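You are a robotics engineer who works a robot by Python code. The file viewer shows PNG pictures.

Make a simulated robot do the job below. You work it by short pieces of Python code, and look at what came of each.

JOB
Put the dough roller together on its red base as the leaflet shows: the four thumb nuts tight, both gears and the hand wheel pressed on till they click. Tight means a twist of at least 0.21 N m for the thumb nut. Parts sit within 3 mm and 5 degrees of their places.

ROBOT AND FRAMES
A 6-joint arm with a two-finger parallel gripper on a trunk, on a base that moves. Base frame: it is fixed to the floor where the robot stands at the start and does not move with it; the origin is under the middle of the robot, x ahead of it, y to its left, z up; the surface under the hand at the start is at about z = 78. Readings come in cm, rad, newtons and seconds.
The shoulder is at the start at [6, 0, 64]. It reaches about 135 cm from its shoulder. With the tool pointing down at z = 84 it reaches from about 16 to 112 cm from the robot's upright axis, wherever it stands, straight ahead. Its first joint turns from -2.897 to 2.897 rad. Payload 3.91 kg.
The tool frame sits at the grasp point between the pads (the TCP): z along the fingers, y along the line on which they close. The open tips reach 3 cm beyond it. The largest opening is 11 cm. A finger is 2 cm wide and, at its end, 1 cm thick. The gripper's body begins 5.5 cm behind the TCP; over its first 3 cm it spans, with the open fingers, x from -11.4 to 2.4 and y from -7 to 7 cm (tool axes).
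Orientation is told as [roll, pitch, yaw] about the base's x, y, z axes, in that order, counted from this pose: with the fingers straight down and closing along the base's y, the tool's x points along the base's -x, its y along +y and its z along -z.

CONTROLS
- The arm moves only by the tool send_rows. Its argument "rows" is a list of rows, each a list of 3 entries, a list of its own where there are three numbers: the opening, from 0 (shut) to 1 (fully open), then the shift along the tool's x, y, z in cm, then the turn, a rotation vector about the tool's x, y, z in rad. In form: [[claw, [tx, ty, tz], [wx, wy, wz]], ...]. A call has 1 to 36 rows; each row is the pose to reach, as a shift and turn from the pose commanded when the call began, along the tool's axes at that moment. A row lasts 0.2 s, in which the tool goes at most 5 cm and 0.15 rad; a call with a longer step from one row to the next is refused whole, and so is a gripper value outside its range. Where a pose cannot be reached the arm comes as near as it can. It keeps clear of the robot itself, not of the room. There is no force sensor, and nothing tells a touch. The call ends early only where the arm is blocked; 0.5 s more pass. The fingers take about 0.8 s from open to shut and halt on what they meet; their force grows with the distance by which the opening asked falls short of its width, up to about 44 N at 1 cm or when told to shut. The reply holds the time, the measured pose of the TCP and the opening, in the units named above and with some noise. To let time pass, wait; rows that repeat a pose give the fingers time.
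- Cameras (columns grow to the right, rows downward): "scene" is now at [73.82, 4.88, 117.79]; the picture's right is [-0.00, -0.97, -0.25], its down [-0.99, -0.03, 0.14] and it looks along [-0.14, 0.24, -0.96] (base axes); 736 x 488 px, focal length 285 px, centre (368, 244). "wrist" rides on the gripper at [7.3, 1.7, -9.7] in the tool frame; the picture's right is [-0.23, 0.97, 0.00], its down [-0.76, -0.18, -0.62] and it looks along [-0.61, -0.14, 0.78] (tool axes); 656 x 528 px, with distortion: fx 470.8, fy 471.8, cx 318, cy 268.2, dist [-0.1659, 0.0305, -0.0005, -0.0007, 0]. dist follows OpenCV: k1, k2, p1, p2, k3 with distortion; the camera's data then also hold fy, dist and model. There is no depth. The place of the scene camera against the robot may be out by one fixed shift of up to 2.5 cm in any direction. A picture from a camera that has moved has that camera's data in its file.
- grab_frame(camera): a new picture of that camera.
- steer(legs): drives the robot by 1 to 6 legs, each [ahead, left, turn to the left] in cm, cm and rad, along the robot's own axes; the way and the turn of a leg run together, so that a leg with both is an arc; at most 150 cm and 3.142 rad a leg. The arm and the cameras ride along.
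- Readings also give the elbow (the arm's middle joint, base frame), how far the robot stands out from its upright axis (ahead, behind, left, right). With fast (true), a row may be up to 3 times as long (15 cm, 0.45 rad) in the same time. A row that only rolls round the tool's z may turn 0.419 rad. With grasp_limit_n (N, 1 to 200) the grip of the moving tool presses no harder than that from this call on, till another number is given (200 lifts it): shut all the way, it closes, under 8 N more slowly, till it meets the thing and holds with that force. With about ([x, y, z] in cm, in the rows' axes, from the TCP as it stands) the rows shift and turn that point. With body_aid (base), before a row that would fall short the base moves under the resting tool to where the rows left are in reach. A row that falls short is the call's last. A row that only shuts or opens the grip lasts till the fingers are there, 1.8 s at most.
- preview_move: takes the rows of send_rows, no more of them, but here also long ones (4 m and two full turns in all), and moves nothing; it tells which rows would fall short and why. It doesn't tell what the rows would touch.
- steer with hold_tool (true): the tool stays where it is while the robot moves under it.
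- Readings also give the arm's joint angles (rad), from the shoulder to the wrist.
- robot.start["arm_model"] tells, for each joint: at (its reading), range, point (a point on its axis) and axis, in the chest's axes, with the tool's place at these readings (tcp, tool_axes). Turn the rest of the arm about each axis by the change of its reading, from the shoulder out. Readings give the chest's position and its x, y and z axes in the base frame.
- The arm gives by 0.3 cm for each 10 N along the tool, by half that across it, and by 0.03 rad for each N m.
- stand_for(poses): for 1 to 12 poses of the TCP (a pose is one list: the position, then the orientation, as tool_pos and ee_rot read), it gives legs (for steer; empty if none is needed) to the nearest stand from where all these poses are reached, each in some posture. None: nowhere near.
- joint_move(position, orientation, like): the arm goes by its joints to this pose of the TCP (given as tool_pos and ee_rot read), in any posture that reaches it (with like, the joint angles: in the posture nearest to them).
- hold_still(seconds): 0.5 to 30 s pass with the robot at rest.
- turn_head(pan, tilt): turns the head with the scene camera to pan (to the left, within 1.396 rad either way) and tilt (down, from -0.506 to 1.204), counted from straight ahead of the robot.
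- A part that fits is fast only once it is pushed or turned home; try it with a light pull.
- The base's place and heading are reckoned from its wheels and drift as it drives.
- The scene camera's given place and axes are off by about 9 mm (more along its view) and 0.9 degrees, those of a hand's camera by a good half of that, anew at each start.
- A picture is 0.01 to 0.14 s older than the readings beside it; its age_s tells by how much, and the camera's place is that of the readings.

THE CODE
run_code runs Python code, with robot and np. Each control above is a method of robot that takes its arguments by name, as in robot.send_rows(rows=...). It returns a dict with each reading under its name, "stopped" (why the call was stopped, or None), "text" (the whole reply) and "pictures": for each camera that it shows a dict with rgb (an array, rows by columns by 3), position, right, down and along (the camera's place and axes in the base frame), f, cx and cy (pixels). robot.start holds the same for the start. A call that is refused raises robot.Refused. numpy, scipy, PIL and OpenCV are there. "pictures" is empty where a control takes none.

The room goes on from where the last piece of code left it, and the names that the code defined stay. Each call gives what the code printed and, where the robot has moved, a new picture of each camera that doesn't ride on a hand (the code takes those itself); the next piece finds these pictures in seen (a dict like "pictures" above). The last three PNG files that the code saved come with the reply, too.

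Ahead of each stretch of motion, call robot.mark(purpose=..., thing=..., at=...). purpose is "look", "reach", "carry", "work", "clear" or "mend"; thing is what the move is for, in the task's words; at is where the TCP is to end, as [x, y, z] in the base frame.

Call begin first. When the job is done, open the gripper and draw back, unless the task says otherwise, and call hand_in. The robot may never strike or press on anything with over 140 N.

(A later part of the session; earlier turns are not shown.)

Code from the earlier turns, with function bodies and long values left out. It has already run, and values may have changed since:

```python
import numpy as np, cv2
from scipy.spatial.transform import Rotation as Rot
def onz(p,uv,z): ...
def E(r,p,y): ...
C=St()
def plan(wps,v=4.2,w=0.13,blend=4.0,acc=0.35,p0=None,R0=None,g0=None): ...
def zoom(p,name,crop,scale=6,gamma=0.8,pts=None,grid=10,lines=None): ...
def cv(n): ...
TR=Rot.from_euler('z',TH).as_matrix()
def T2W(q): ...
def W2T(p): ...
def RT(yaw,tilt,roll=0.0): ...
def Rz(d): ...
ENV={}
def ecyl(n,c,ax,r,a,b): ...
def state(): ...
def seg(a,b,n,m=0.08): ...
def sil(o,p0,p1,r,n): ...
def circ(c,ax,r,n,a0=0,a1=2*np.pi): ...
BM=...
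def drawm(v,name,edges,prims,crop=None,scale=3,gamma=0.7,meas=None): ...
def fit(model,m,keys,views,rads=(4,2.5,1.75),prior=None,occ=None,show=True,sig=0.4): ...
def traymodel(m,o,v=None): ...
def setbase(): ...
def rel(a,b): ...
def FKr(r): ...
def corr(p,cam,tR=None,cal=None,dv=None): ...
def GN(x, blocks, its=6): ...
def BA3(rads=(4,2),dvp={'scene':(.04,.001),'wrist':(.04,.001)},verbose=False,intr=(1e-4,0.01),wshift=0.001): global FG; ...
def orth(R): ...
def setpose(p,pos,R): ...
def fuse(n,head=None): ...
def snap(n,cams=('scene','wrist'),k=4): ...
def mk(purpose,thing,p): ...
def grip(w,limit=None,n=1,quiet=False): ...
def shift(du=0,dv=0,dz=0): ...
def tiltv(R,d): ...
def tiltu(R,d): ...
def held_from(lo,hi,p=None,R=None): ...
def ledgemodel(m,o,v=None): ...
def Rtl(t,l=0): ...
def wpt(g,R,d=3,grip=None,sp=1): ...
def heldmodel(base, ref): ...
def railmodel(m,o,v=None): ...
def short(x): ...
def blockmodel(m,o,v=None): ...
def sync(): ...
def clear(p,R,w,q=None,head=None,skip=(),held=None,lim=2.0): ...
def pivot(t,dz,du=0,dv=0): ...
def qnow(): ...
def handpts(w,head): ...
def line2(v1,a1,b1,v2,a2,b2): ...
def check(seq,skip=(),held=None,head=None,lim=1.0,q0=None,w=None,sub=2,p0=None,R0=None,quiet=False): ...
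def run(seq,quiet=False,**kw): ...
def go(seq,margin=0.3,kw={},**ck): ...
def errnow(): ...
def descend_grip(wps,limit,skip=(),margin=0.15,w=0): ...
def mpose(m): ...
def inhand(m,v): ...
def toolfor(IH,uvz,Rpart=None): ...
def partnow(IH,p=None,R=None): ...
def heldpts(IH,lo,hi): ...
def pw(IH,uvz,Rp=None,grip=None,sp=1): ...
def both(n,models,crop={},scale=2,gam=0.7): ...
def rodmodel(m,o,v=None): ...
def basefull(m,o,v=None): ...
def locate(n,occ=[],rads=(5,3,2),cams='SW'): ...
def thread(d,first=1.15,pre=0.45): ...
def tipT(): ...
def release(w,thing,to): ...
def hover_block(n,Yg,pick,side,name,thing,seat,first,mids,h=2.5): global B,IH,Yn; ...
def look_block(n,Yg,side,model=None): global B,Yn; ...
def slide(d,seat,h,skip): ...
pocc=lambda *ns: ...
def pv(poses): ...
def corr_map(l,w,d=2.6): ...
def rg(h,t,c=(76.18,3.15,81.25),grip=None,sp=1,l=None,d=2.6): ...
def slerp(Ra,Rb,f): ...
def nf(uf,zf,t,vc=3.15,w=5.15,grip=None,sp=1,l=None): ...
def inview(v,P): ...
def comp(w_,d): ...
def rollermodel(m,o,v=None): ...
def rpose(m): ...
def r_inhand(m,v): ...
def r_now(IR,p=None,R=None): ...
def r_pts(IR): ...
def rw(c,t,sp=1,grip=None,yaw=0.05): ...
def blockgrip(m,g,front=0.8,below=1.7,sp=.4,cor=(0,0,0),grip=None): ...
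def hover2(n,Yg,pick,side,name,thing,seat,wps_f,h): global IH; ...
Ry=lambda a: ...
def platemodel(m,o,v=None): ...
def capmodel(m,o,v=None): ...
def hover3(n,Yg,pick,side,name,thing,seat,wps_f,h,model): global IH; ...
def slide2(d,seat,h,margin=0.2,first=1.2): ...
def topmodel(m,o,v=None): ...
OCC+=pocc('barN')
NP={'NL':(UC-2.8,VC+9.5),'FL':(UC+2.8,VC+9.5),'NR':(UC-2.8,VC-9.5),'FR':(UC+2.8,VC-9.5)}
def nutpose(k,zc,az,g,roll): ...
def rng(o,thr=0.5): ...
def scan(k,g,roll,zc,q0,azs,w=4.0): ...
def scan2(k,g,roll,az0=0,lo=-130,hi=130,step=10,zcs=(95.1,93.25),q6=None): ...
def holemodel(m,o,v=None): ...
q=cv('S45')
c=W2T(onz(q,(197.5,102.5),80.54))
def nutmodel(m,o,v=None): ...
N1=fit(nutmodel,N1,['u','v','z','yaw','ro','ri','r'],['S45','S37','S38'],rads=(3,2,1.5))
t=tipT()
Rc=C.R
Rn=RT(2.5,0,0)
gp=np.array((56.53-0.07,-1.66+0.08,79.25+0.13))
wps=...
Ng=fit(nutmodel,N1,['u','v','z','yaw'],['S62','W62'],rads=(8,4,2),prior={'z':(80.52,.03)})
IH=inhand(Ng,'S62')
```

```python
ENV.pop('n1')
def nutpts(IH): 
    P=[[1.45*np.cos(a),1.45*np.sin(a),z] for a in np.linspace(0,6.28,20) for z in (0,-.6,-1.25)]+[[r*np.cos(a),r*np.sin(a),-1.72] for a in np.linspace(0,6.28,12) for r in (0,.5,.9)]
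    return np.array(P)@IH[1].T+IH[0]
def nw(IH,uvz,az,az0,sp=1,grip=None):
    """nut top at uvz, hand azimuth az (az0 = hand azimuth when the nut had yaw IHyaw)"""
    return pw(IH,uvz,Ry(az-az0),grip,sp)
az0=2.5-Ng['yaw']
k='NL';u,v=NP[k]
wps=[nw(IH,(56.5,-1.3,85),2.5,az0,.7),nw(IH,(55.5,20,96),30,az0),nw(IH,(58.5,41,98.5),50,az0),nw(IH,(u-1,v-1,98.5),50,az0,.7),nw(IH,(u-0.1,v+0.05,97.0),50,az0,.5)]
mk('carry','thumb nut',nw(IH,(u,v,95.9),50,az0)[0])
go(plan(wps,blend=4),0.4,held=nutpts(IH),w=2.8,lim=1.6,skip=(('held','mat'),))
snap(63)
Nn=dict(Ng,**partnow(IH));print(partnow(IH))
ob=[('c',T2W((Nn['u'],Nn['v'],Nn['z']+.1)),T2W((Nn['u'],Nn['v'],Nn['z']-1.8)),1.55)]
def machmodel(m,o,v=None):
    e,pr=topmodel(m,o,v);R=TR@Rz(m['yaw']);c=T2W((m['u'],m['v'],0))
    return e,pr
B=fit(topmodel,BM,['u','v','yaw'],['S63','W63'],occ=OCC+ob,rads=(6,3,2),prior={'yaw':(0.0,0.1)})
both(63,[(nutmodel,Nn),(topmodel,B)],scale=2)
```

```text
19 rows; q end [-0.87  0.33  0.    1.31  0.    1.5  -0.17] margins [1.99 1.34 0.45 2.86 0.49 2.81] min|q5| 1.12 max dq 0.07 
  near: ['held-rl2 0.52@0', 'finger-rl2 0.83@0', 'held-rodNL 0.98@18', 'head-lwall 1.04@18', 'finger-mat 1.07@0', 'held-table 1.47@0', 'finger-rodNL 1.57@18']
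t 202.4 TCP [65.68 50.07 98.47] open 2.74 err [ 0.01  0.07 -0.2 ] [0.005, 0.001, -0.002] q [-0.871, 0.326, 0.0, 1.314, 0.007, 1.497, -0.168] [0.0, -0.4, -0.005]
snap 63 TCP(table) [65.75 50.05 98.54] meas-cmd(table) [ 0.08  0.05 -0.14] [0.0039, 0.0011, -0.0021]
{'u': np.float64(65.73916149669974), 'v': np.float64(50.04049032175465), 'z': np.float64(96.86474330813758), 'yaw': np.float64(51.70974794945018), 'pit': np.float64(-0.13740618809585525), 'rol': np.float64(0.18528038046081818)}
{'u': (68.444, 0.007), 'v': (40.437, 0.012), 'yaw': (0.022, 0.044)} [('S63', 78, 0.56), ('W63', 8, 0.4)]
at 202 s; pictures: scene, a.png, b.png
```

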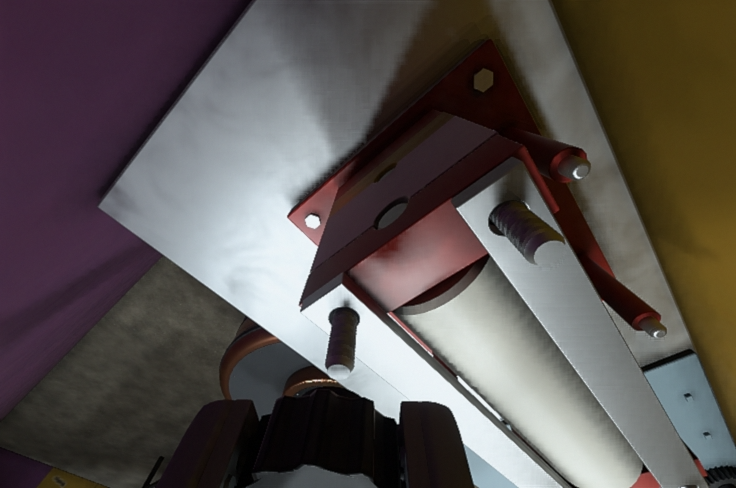

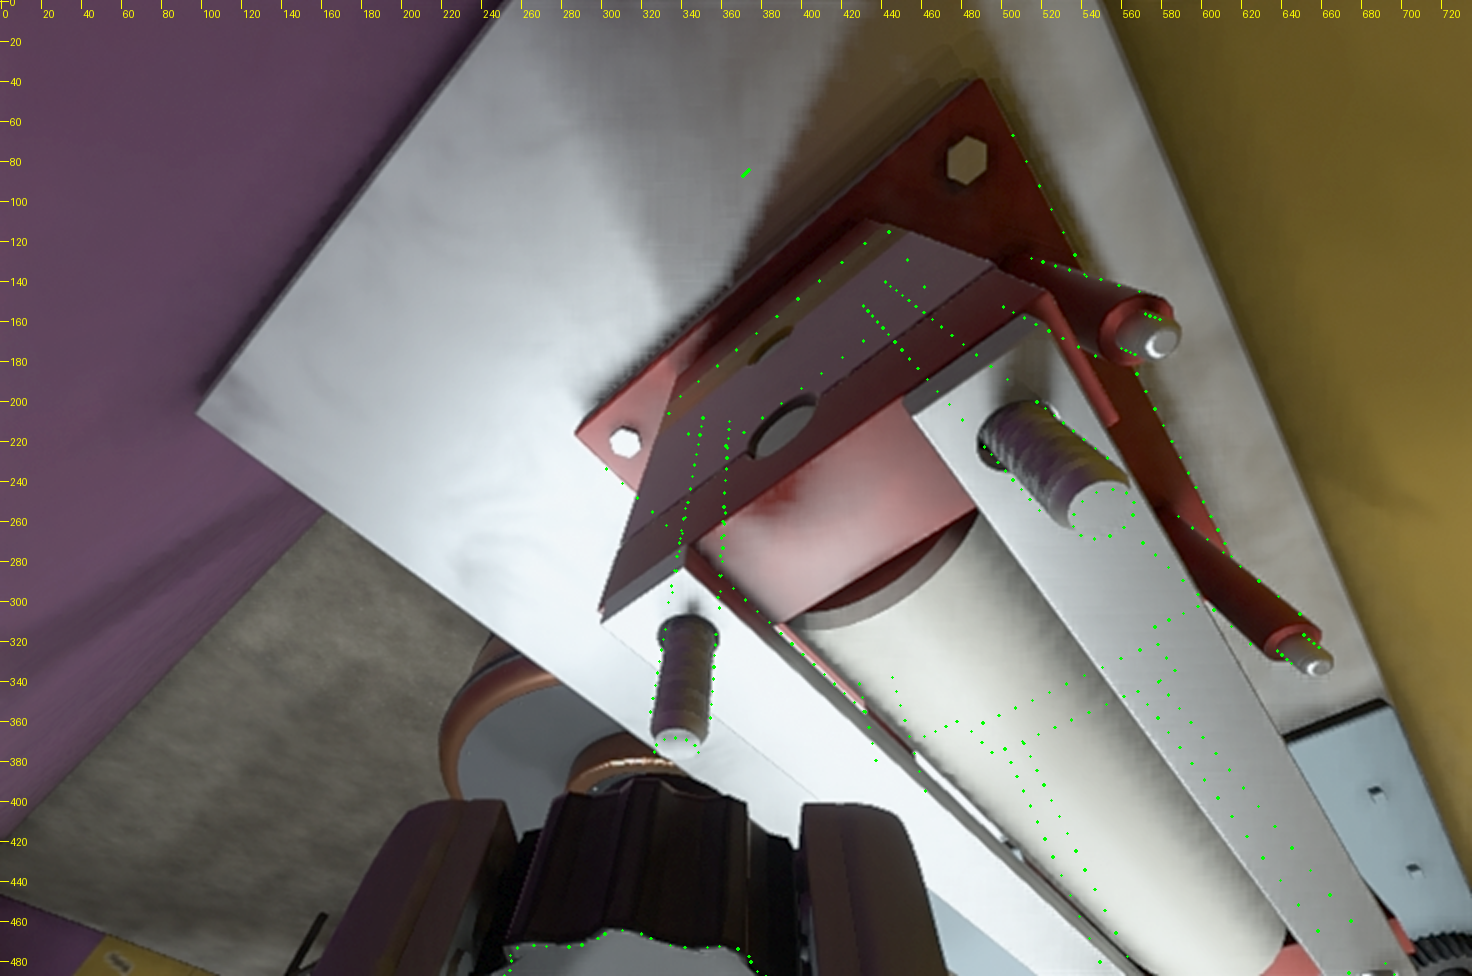

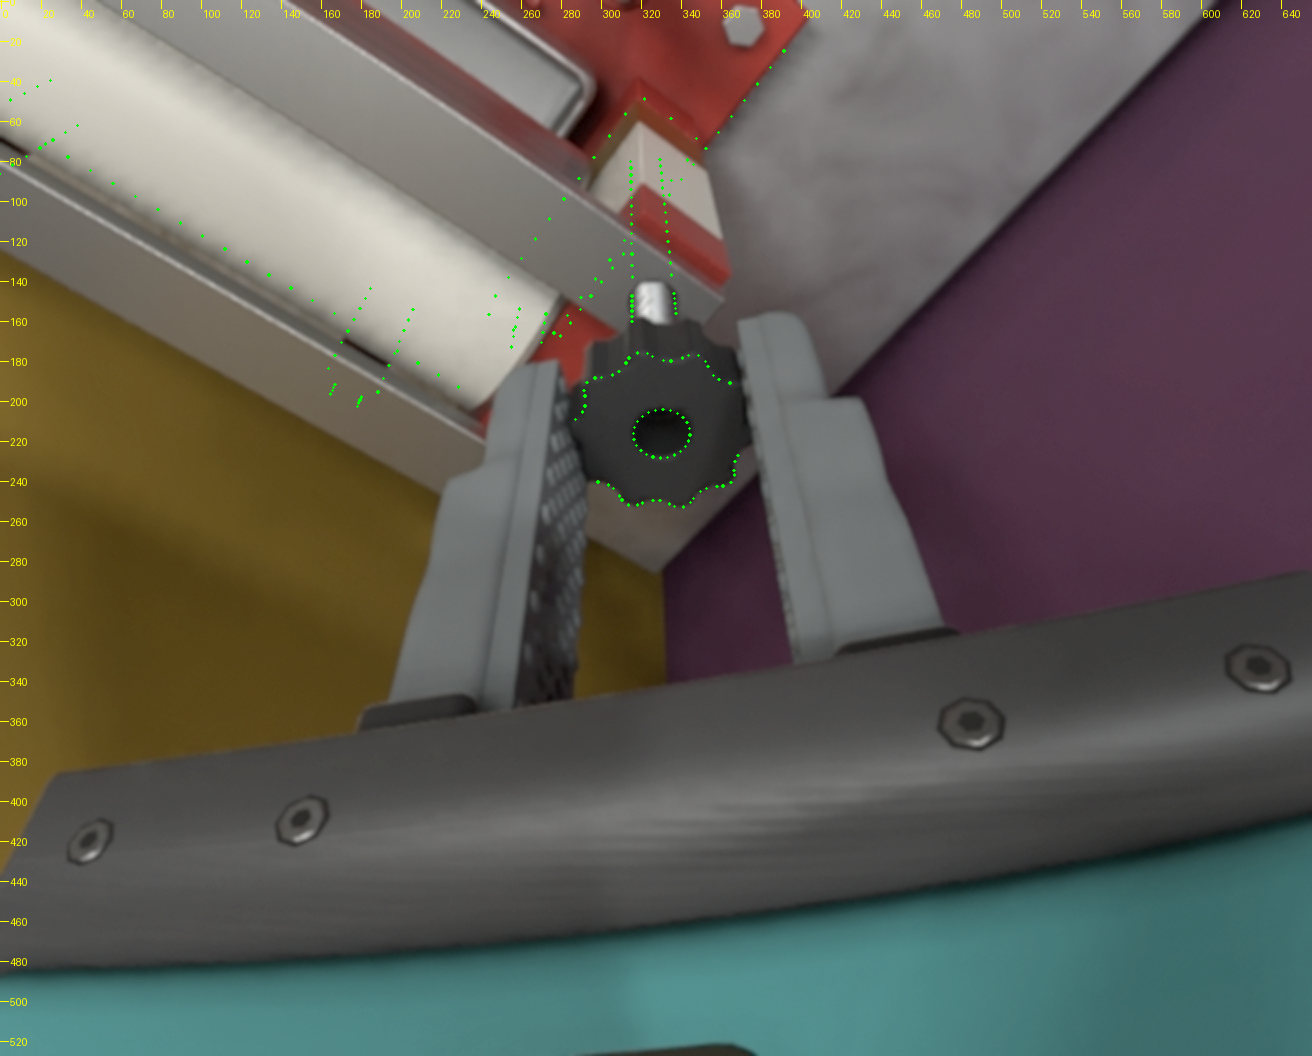

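```python
def rodmodel(m,o,v=None):
    b=T2W((m['u'],m['v'],m['z']));E_=sil(o,b-[0,0,m['z']-92.5],b-[0,0,.3],m['r'],14)+[circ(b,[0,0,1],m['rt'],16)]
    return E_,[('c',b-[0,0,2],b-[0,0,.2],m['r']-.02)]
Rd=fit(rodmodel,dict(u=65.65,v=49.94,z=94.15,r=.39,rt=.28),['u','v','z','r','rt'],['S63','W63'],occ=ob,rads=(5,3,2))
Rd2=fit(rodmodel,dict(Rd,u=Rd['u']+5.6),['u','v'],['S63'],occ=ob,rads=(5,3,2))
both(63,[(nutmodel,Nn),(rodmodel,Rd),(rodmodel,Rd2)],crop={'S':(280,180,600,420),'W':(270,110,390,260)},scale={'S':4,'W':6})
```

```text
{'u': (65.651, 0.734), 'v': (49.939, 0.677), 'z': (94.15, 1.0), 'r': (0.383, 0.059), 'rt': (0.28, 1.0)} [('S63', 28, 0.06), ('W63', 0, None)]
{'u': (71.256, 0.004), 'v': (49.972, 0.009)} [('S63', 37, 0.19)]
at 202 s; pictures: a.png, b.png
```

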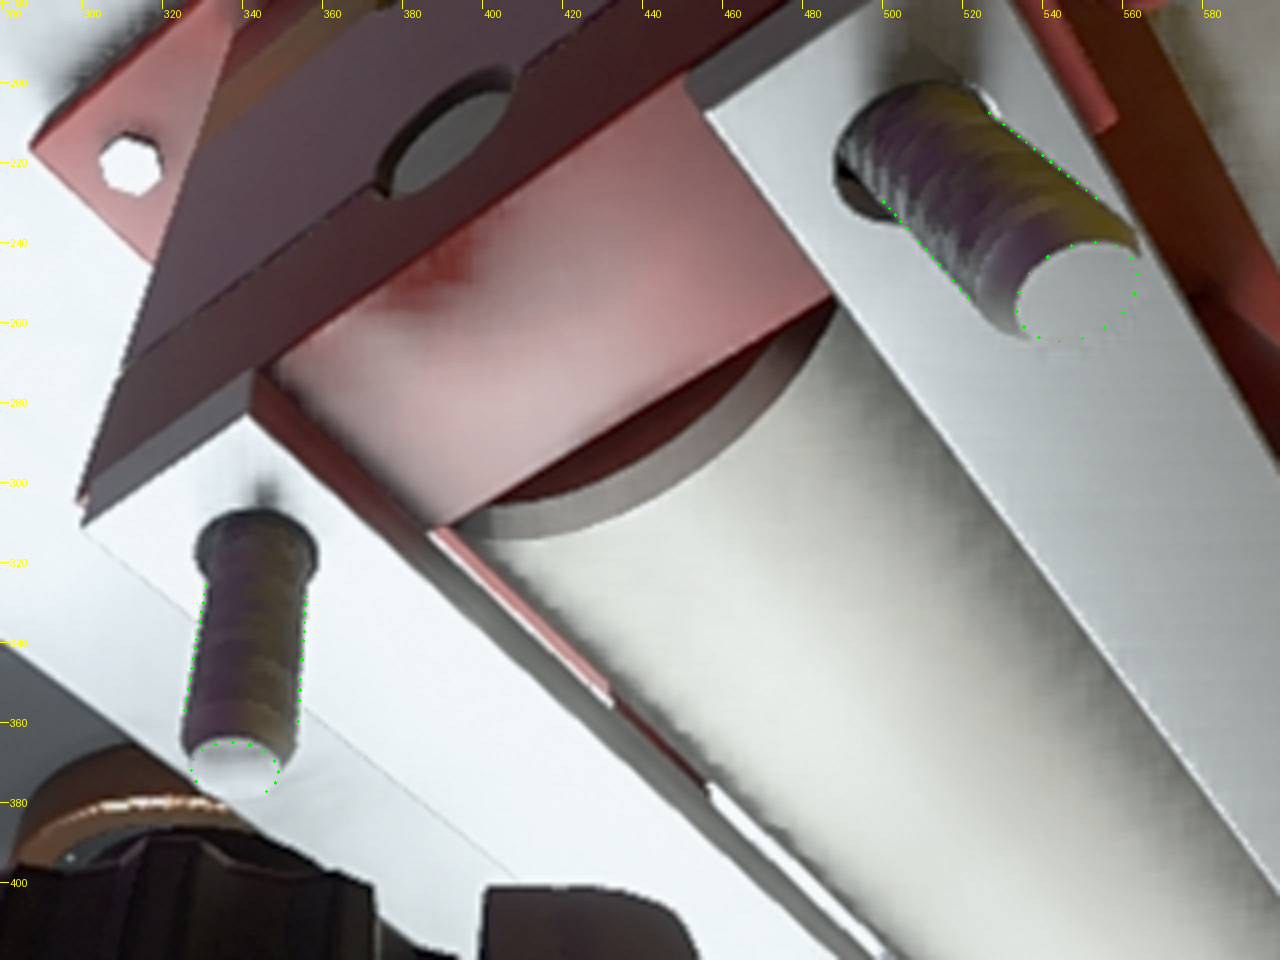

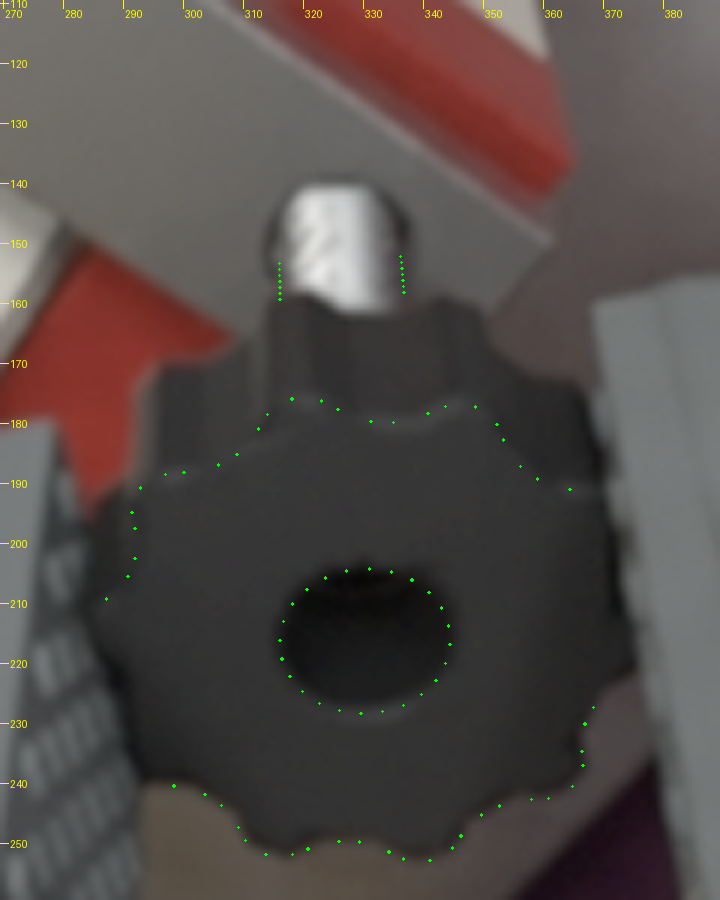

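```python
d=(Rd['u']-Nn['u'],Rd['v']+.01-Nn['v']);print(d)
p0=C.p.copy()
mk('work','thumb nut',C.p+[0,0,-2.7])
run([(p0+T2W((d[0],d[1],-z)),C.R,C.g) for z in (0.25,0.6,0.9,1.15,1.4)])
snap(64)
Nn=dict(Ng,**partnow(IH));print(partnow(IH))
Nn=fit(nutmodel,Nn,['u','v','z'],['S64','W64'],rads=(4,2))
both(64,[(nutmodel,Nn),(rodmodel,Rd),(rodmodel,Rd2)],crop={'S':(200,200,600,488),'W':(270,110,390,260)},scale={'S':3,'W':5})
```

```text
(np.float64(-0.08819869996821694), np.float64(-0.0909918689781577))
t 203.7 TCP [65.7  49.88 97.55] open 2.74 err [ 0.12 -0.02  0.28] [0.007, -0.001, -0.002] q [-0.869, 0.321, 0.0, 1.34, 0.007, 1.475, -0.169] [0.0, -0.4, -0.005]
snap 64 TCP(table) [65.69 49.86 97.53] meas-cmd(table) [ 0.11 -0.04  0.26] [0.0061, -0.0012, -0.0024]
{'u': np.float64(65.68665507816046), 'v': np.float64(49.85699814396163), 'z': np.float64(95.86247822703326), 'yaw': np.float64(51.69202027781848), 'pit': np.float64(-0.3180406148072029), 'rol': np.float64(0.16420733702292842)}
{'u': (65.661, 0.006), 'v': (49.856, 0.006), 'z': (95.858, 0.004)} [('S64', 18, 0.81), ('W64', 62, 0.5)]
at 204 s; pictures: scene, a.png, b.png
```

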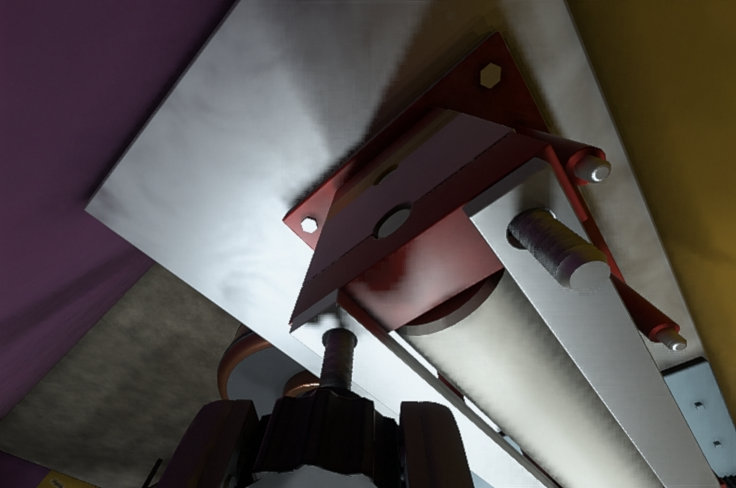

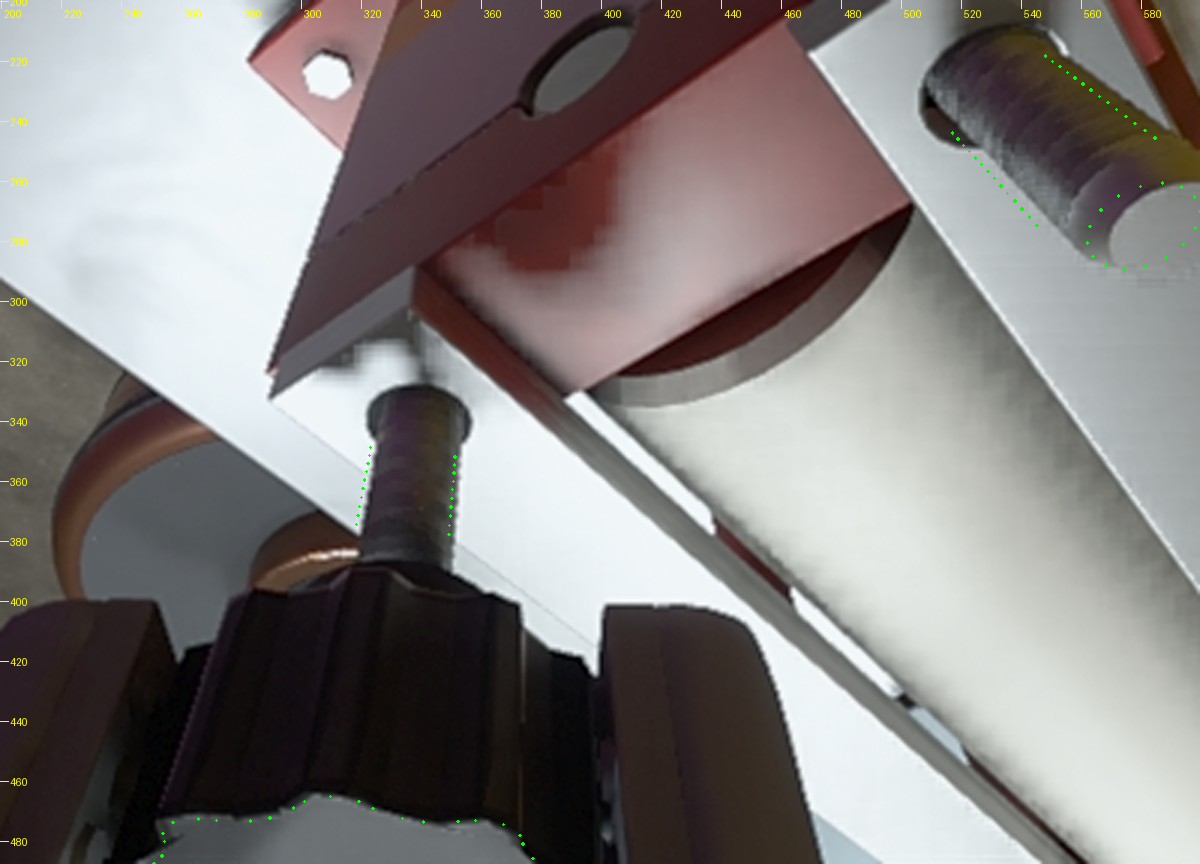

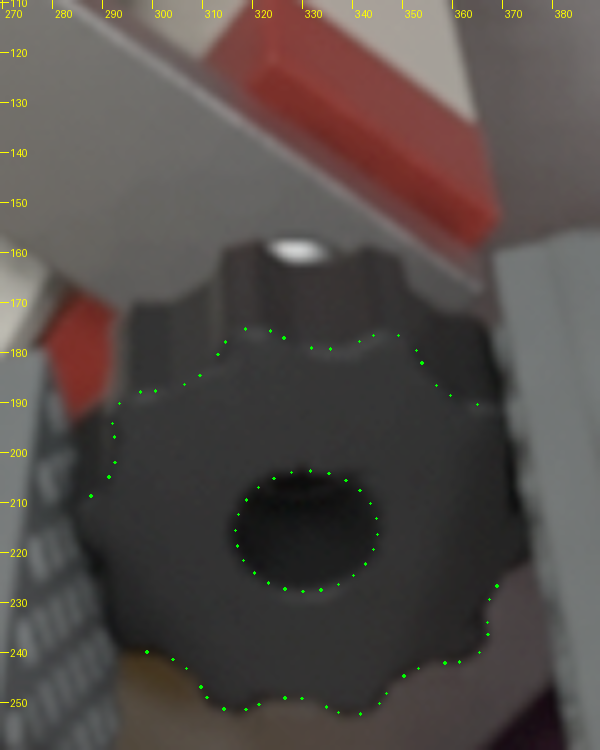

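```python
def rods2(m,o,v=None):
    e=[];pr=[]
    for s in m['which']:
        a,b=rodmodel(dict(m,u=m['u']+s[0],v=m['v']+s[1]),o);e+=a;pr+=b
    return e,pr
ob=[('c',T2W((Nn['u'],Nn['v'],Nn['z']+.1)),T2W((Nn['u'],Nn['v'],Nn['z']-1.8)),1.5)]
RR=fit(rods2,dict(Rd,z=94.14,which=[(0,0),(5.6,0)]),['u','v'],['S64'],occ=ob,rads=(8,4,2))
RR3=fit(rods2,dict(Rd,z=94.14,which=[(0,0),(5.6,0)]),['u','v','z'],['S63'],occ=[],rads=(4,2))
B=fit(topmodel,BM,['u','v','yaw'],['S64','W64'],occ=OCC+ob,rads=(6,3,2),prior={'yaw':(0.0,0.1)})
print(partnow(IH),Nn['u'],Nn['v'])
```

```text
{'u': (65.737, 0.003), 'v': (49.957, 0.007)} [('S64', 44, 0.27)]
{'u': (65.661, 0.003), 'v': (49.951, 0.005), 'z': (94.132, 0.009)} [('S63', 79, 0.2)]
{'u': (68.548, 0.007), 'v': (40.477, 0.008), 'yaw': (0.019, 0.042)} [('S64', 70, 0.48), ('W64', 8, 0.29)]
{'u': np.float64(65.68665507816046), 'v': np.float64(49.85699814396163), 'z': np.float64(95.86247822703326), 'yaw': np.float64(51.69202027781848), 'pit': np.float64(-0.3180406148072029), 'rol': np.float64(0.16420733702292842)} 65.66144838137885 49.85641876071092
at 204 s; pictures: none, as the robot has not moved
```

```python
def rollrows(p,R,g,angs): return [(p,R@Rz(a),g) for a in angs]
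def prof(total,vmax=17,a0=5):
    """smooth angle profile (deg)"""
    n=int(np.ceil(abs(total)/vmax))+2;w=np.minimum(1,np.minimum(np.arange(1,n+1),np.arange(n,0,-1))/2.5);return np.cumsum(w)/w.sum()*total
print(np.round(TR.T@(C.R@Rz(10))[:,0],2),np.round(TR.T@C.R[:,0],2))
p1=shift(0.05,0.08,0);R0=C.R.copy();A=prof(175)
seq=[(C.p+(p1-C.p)*0.5,R0@Rz(3),0),(p1,R0@Rz(8),0)]+rollrows(p1,R0,0,8+prof(167))
go(seq,0.2,w=2.8,lim=1.2,skip=('rodNL',))
snap(65)
Nn=dict(Ng,**partnow(IH));print(partnow(IH))
Nn=fit(nutmodel,Nn,['u','v','z','yaw'],['S65','W65'],rads=(4,2))
both(65,[(nutmodel,Nn),(rodmodel,Rd),(rodmodel,Rd2)],crop={'W':(230,100,430,280)},scale={'S':2,'W':4})
```

```text
[-0.76 -0.64  0.  ] [-0.64 -0.77  0.  ]
14 rows; q end [-0.87  0.33  0.    1.34  0.    1.48  2.88] margins [1.99 1.73 1.23 2.86 0.53 0.12] min|q5| 1.48 max dq 0.28 
  near: []
t 207.0 TCP [65.73 49.96 97.22] open 2.74 err [ 0.1  -0.02 -0.05] [0.0, -0.0, 0.002] q [-0.873, 0.325, 0.0, 1.342, 0.002, 1.475, 2.882] [0.0, -0.4, -0.005]
snap 65 TCP(table) [65.7  49.99 97.23] meas-cmd(table) [ 0.07  0.   -0.04] [0.0013, -0.0004, 0.0038]
{'u': np.float64(65.69156193324399), 'v': np.float64(50.00042132608412), 'z': np.float64(95.55653049426395), 'yaw': np.float64(-122.95043070585827), 'pit': np.float64(-0.20712484069930356), 'rol': np.float64(-0.37516838589143736)}
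{'u': (65.712, 0.006), 'v': (50.01, 0.006), 'z': (95.571, 0.004), 'yaw': (-122.795, 0.401)} [('S65', 31, 0.92), ('W65', 62, 0.59)]
at 207 s; pictures: scene, a.png, b.png
```

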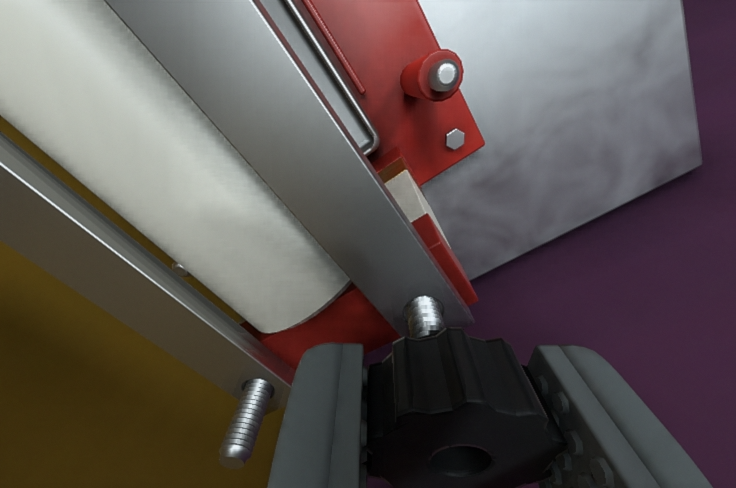

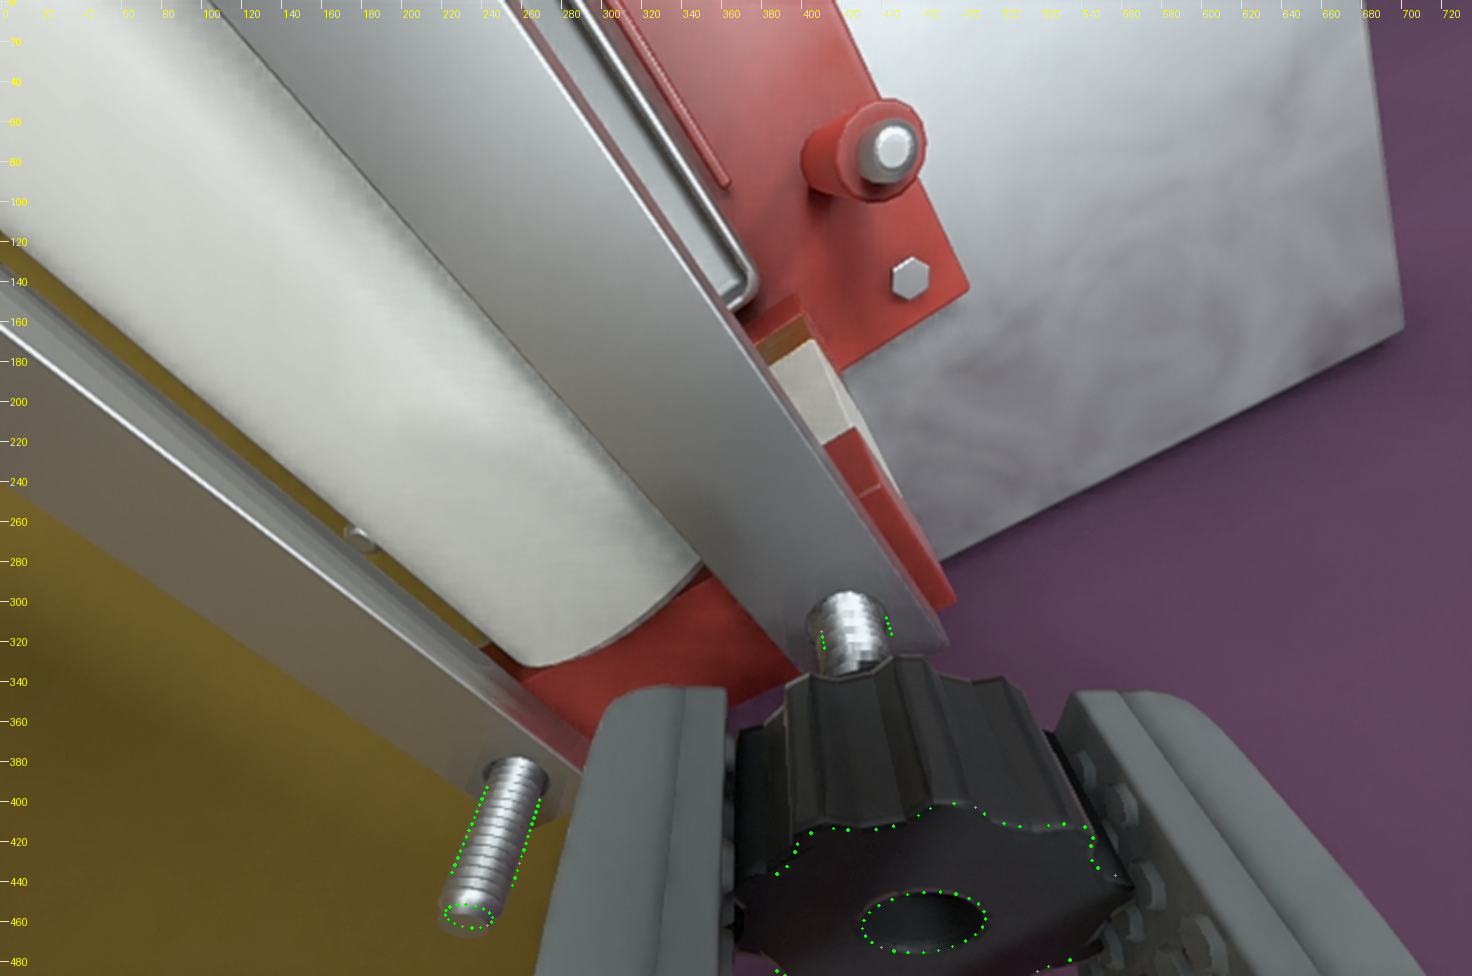

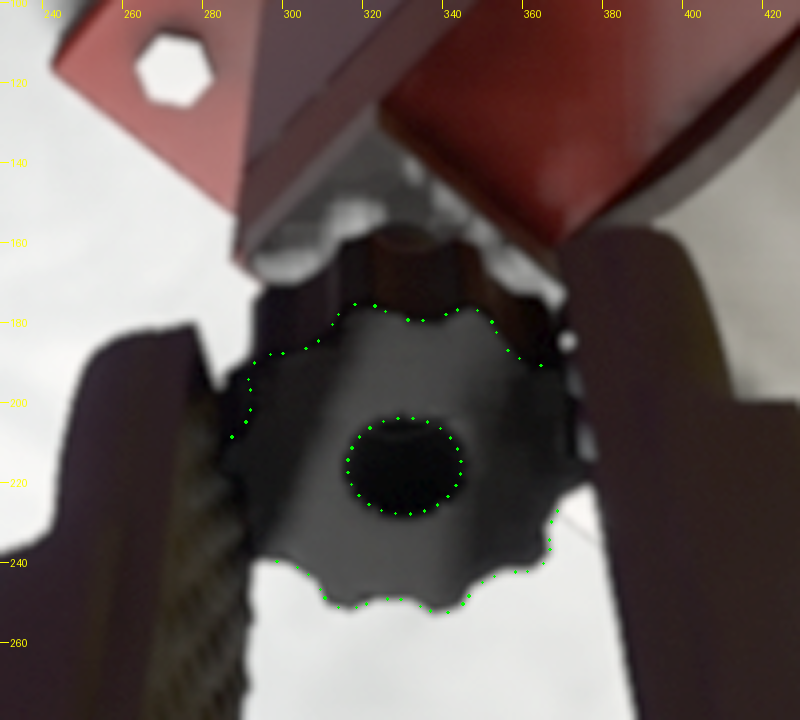

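```python
run([(shift(0,0,-z),C.R,0) for z in (0.15,0.35)])
snap(66)
Nn=dict(Ng,**partnow(IH));print(partnow(IH))
Nn=fit(nutmodel,Nn,['u','v','z','yaw'],['S66','W66'],rads=(4,2))
```

```text
t 207.8 TCP [65.8  49.98 96.89] open 2.74 err [ 0.18  0.   -0.03] [-0.001, -0.002, 0.004] q [-0.873, 0.325, 0.0, 1.347, 0.0, 1.47, 2.882] [0.0, -0.4, -0.005]
snap 66 TCP(table) [65.73 50.   96.94] meas-cmd(table) [0.1  0.01 0.02] [0.0004, -0.0016, 0.0044]
{'u': np.float64(65.72488016113105), 'v': np.float64(50.00922511937379), 'z': np.float64(95.26627038697481), 'yaw': np.float64(-122.91883712870793), 'pit': np.float64(-0.21489905523634403), 'rol': np.float64(-0.2884256642859573)}
{'u': (65.74, 0.006), 'v': (50.016, 0.007), 'z': (95.28, 0.004), 'yaw': (-123.099, 0.418)} [('S66', 31, 1.01), ('W66', 61, 0.65)]
at 208 s; pictures: scene
```

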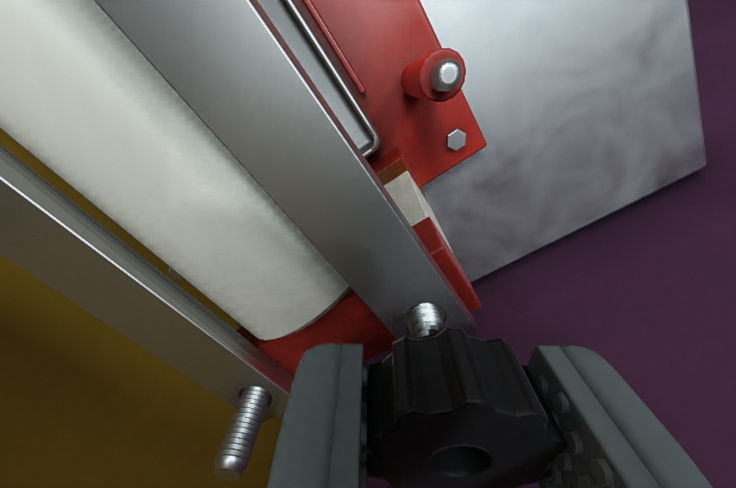

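```python
for i in range(3):
    run([(shift(0,0,-z),C.R,0) for z in (0.2,0.4)])
    e=errnow()
    if e[2]>0.15: break
snap(67)
Nn=dict(Ng,**partnow(IH));print(partnow(IH))
Nn=fit(nutmodel,Nn,['u','v','z','yaw'],['S67','W67'],rads=(4,2))
```

```text
t 208.7 TCP [65.67 49.98 96.45] open 2.74 err [ 0.04  0.   -0.07] [0.0, -0.0, 0.004] q [-0.871, 0.325, 0.0, 1.354, 0.002, 1.461, 2.88] [0.0, -0.4, -0.005]
t 209.3 TCP [65.77 50.   96.3 ] open 2.74 err [0.14 0.02 0.18] [-0.001, -0.002, 0.004] q [-0.871, 0.325, 0.0, 1.358, 0.0, 1.456, 2.88] [0.0, -0.4, -0.005]
snap 67 TCP(table) [65.73 49.99 96.28] meas-cmd(table) [0.1  0.01 0.16] [0.0007, -0.0018, 0.0048]
{'u': np.float64(65.72844717140731), 'v': np.float64(50.00463144278671), 'z': np.float64(94.61203272625944), 'yaw': np.float64(-122.89186222513047), 'pit': np.float64(-0.19589749045983698), 'rol': np.float64(-0.2886844934959276)}
{'u': (65.745, 0.005), 'v': (50.01, 0.006), 'z': (94.598, 0.003), 'yaw': (-123.393, 0.363)} [('S67', 34, 0.33), ('W67', 60, 0.56)]
at 209 s; pictures: scene
```

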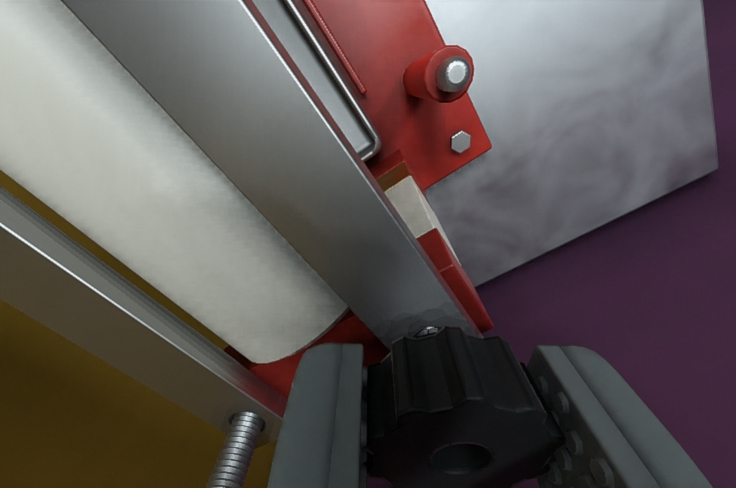

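```python
def azof(R): 
    a=-(TR.T@R)[:,0];return np.degrees(np.arctan2(a[1],a[0]))
def vstroke(az_a,az_b,dz,F,wopen=3.7,dxy=(0,0),zback=0.0,quiet=True):
    """open, roll back to az_a, grip, press dz and roll to az_b"""
    g=wopen/11;R0=C.R.copy();back=az_a-azof(R0);p=shift(dxy[0],dxy[1],zback)
    seq=[(C.p,R0,g),(p,R0@Rz(-3),g)]+rollrows(p,R0,g,-3-prof(back-3,21))
    Ra=seq[-1][1];seq+=[(p,Ra,0)]
    run(seq,quiet=True,grasp_limit_n=F);r0=C.last
    p2=shift(0,0,-dz);tot=az_a-az_b
    seq=[(p2,Ra@Rz(4),0)]+rollrows(p2,Ra,0,4+prof(tot-4,19))
    run(seq,quiet=True);r=C.last
    lag=(TR.T@Rot.from_matrix(E(*r['ee_rot'])@C.R.T).as_rotvec())[2]
    print('t',r['clock'],'open',r0['opening'],r['opening'],'TCP',W2T(r['tool_pos']),'err',errnow(),'lag %.4f'%lag,'q6',r['joint angles'][-1]);return lag
def nutlook(n,IH=None,keys=('u','v','z','yaw'),rads=(6,3,2)):
    snap(n);m=dict(Ng,**partnow(IH));m['pit']=m['rol']=0
    return fit(nutmodel,m,list(keys),['S%d'%n,'W%d'%n],rads=rads)
vstroke(53,-127,0.2,15,dxy=(-0.03,0.0),zback=0.2)
Nn=nutlook(68,IH)
both(68,[(nutmodel,Nn)],crop={'S':(280,280,680,488),'W':(230,100,430,280)},scale={'S':3,'W':4})
```

```text
t 216.9 open 2.72 2.75 TCP [65.79 50.03 96.26] err [0.19 0.04 0.14] lag 0.0044 q6 2.92
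snap 68 TCP(table) [65.75 50.02 96.24] meas-cmd(table) [0.15 0.04 0.12] [0.0053, -0.0075, 0.0047]
{'u': (65.751, 0.004), 'v': (50.014, 0.006), 'z': (94.534, 0.003), 'yaw': (-121.021, 0.301)} [('S68', 38, 0.31), ('W68', 58, 0.37)]
at 217 s; pictures: scene, a.png, b.png
```

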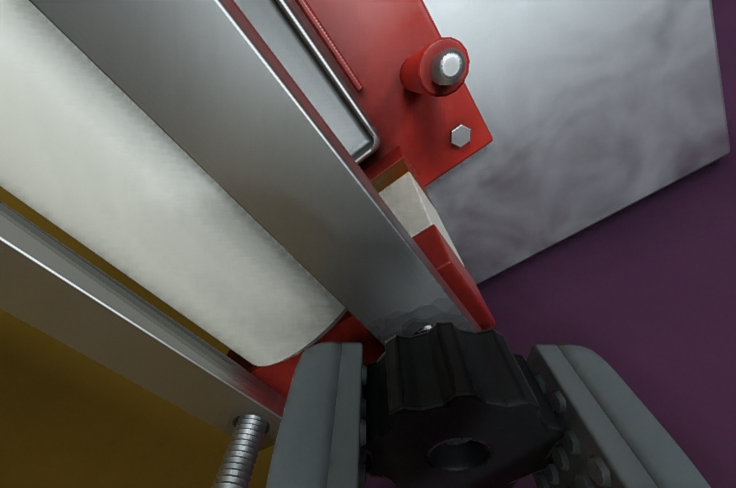

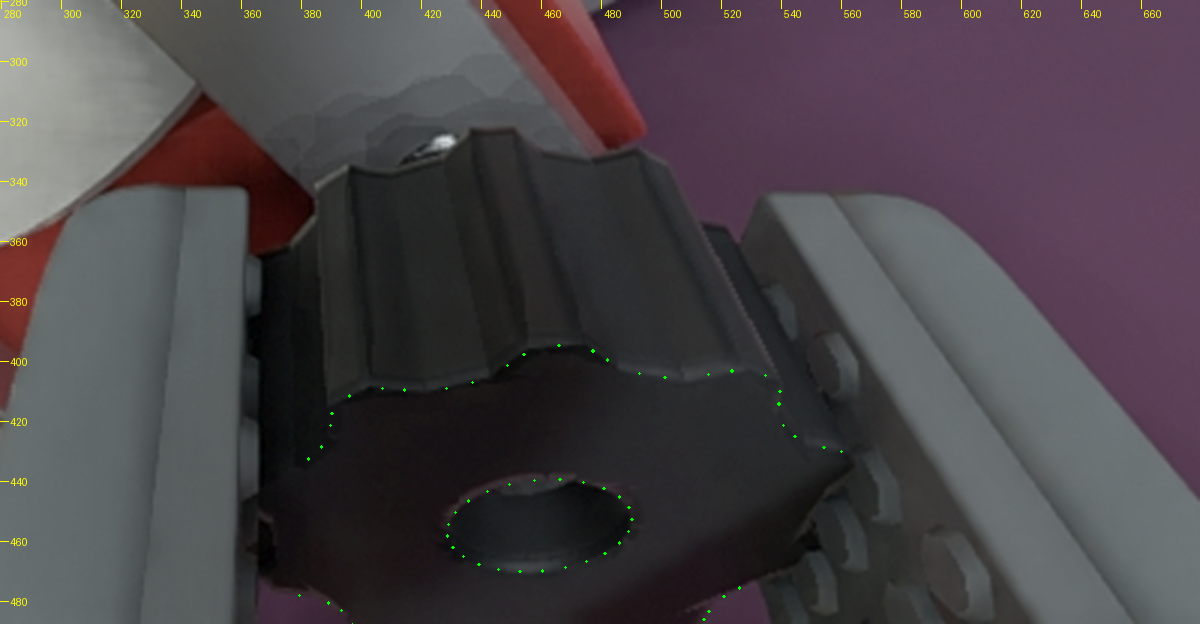

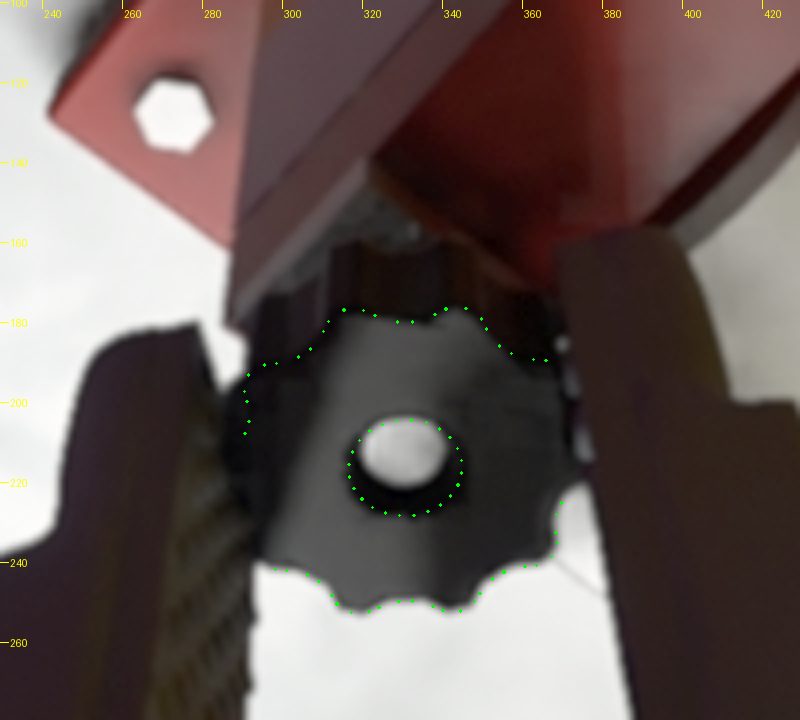

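```python
def vstroke(az_a,az_b,dz,F,wopen=3.6,dxy=(0,0),zback=0.0,vt=21):
    g=wopen/11;R0=C.R.copy();back=az_a-azof(R0);p=shift(dxy[0],dxy[1],zback)
    seq=[(C.p,R0,g),(p,R0@Rz(-7),g)]+rollrows(p,R0,g,-7-prof2(back-7,23.5,start=.65))
    Ra=seq[-1][1];seq+=[(p,Ra,0)]
    p2=p+[0,0,-dz];tot=az_a-az_b
    seq+=[(p2,Ra@Rz(6),0)]+rollrows(p2,Ra,0,6+prof2(tot-6,vt,start=.65))
    run(seq,quiet=True,grasp_limit_n=F);r=C.last
    lag=(TR.T@Rot.from_matrix(E(*r['ee_rot'])@C.R.T).as_rotvec())[2]
    print('t',r['clock'],'open',r['opening'],'TCP',W2T(r['tool_pos']),'err',errnow(),'lag %.4f'%lag,'q6',r['joint angles'][-1]);return lag
def prof2(total,vmax,start=.5):
    for n in range(1,60):
        w=np.ones(n);w[0]=min(w[0],start);w[-1]=min(w[-1],.35)
        if n>2: w[-2]=min(w[-2],.75)
        if w.sum()*vmax>=abs(total): break
    return np.cumsum(w)/w.sum()*total
for i in range(5):
    lag=vstroke(53,-127,0.063,15,dxy=(0.04,0) if i==0 else (0,0),zback=0.14 if i==0 else 0)
    Nn=nutlook(69+i,IH)
    if lag>0.009: break
n=69+i
both(n,[(nutmodel,Nn)],crop={'S':(280,280,680,488),'W':(230,100,430,280)},scale={'S':3,'W':4})
```

```text
t 223.6 open 2.67 TCP [65.85 49.83 96.1 ] err [ 0.21 -0.15 -0.1 ] lag -0.0066 q6 2.929
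snap 69 TCP(table) [65.76 49.9  96.14] meas-cmd(table) [ 0.12 -0.09 -0.06] [0.0024, -0.0021, -0.0062]
{'u': (65.785, 0.005), 'v': (49.917, 0.007), 'z': (94.427, 0.004), 'yaw': (-121.764, 0.574)} [('S69', 28, 0.47), ('W69', 43, 0.74)]
t 230.1 open 2.67 TCP [65.89 49.88 96.07] err [ 0.25 -0.1  -0.06] lag 0.0004 q6 2.923
snap 70 TCP(table) [65.8  49.94 96.11] meas-cmd(table) [ 0.16 -0.04 -0.02] [0.0044, -0.0063, 0.0004]
{'u': (65.803, 0.007), 'v': (49.915, 0.007), 'z': (94.392, 0.007), 'yaw': (-123.13, 0.658)} [('S70', 9, 0.43), ('W70', 39, 0.74)]
t 236.5 open 2.67 TCP [65.8  49.97 96.05] err [ 0.16 -0.01 -0.02] lag -0.0066 q6 2.929
snap 71 TCP(table) [65.75 49.99 96.07] meas-cmd(table) [ 0.11  0.   -0.  ] [0.0031, -0.0065, -0.0056]
{'u': (65.754, 0.005), 'v': (49.948, 0.008), 'z': (94.335, 0.004), 'yaw': (-123.06, 0.612)} [('S71', 20, 0.32), ('W71', 38, 0.8)]
t 243.1 open 2.67 TCP [65.81 49.98 96.  ] err [ 0.18 -0.   -0.01] lag -0.0006 q6 2.925
snap 72 TCP(table) [65.76 49.99 96.02] meas-cmd(table) [0.12 0.01 0.01] [-0.0007, -0.0021, 0.0003]
{'u': (65.747, 0.008), 'v': (49.952, 0.009), 'z': (94.313, 0.006), 'yaw': (-123.741, 0.724)} [('S72', 16, 0.97), ('W72', 36, 0.86)]
t 249.6 open 2.67 TCP [65.77 50.11 95.95] err [0.13 0.13 0.  ] lag -0.0056 q6 2.927
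snap 73 TCP(table) [65.75 50.08 95.93] meas-cmd(table) [ 0.11  0.1  -0.02] [0.0011, -0.0049, -0.0036]
{'u': (65.714, 0.005), 'v': (49.967, 0.009), 'z': (94.264, 0.005), 'yaw': (-123.594, 0.564)} [('S73', 22, 0.28), ('W73', 33, 1.08)]
at 250 s; pictures: scene, a.png, b.png
```

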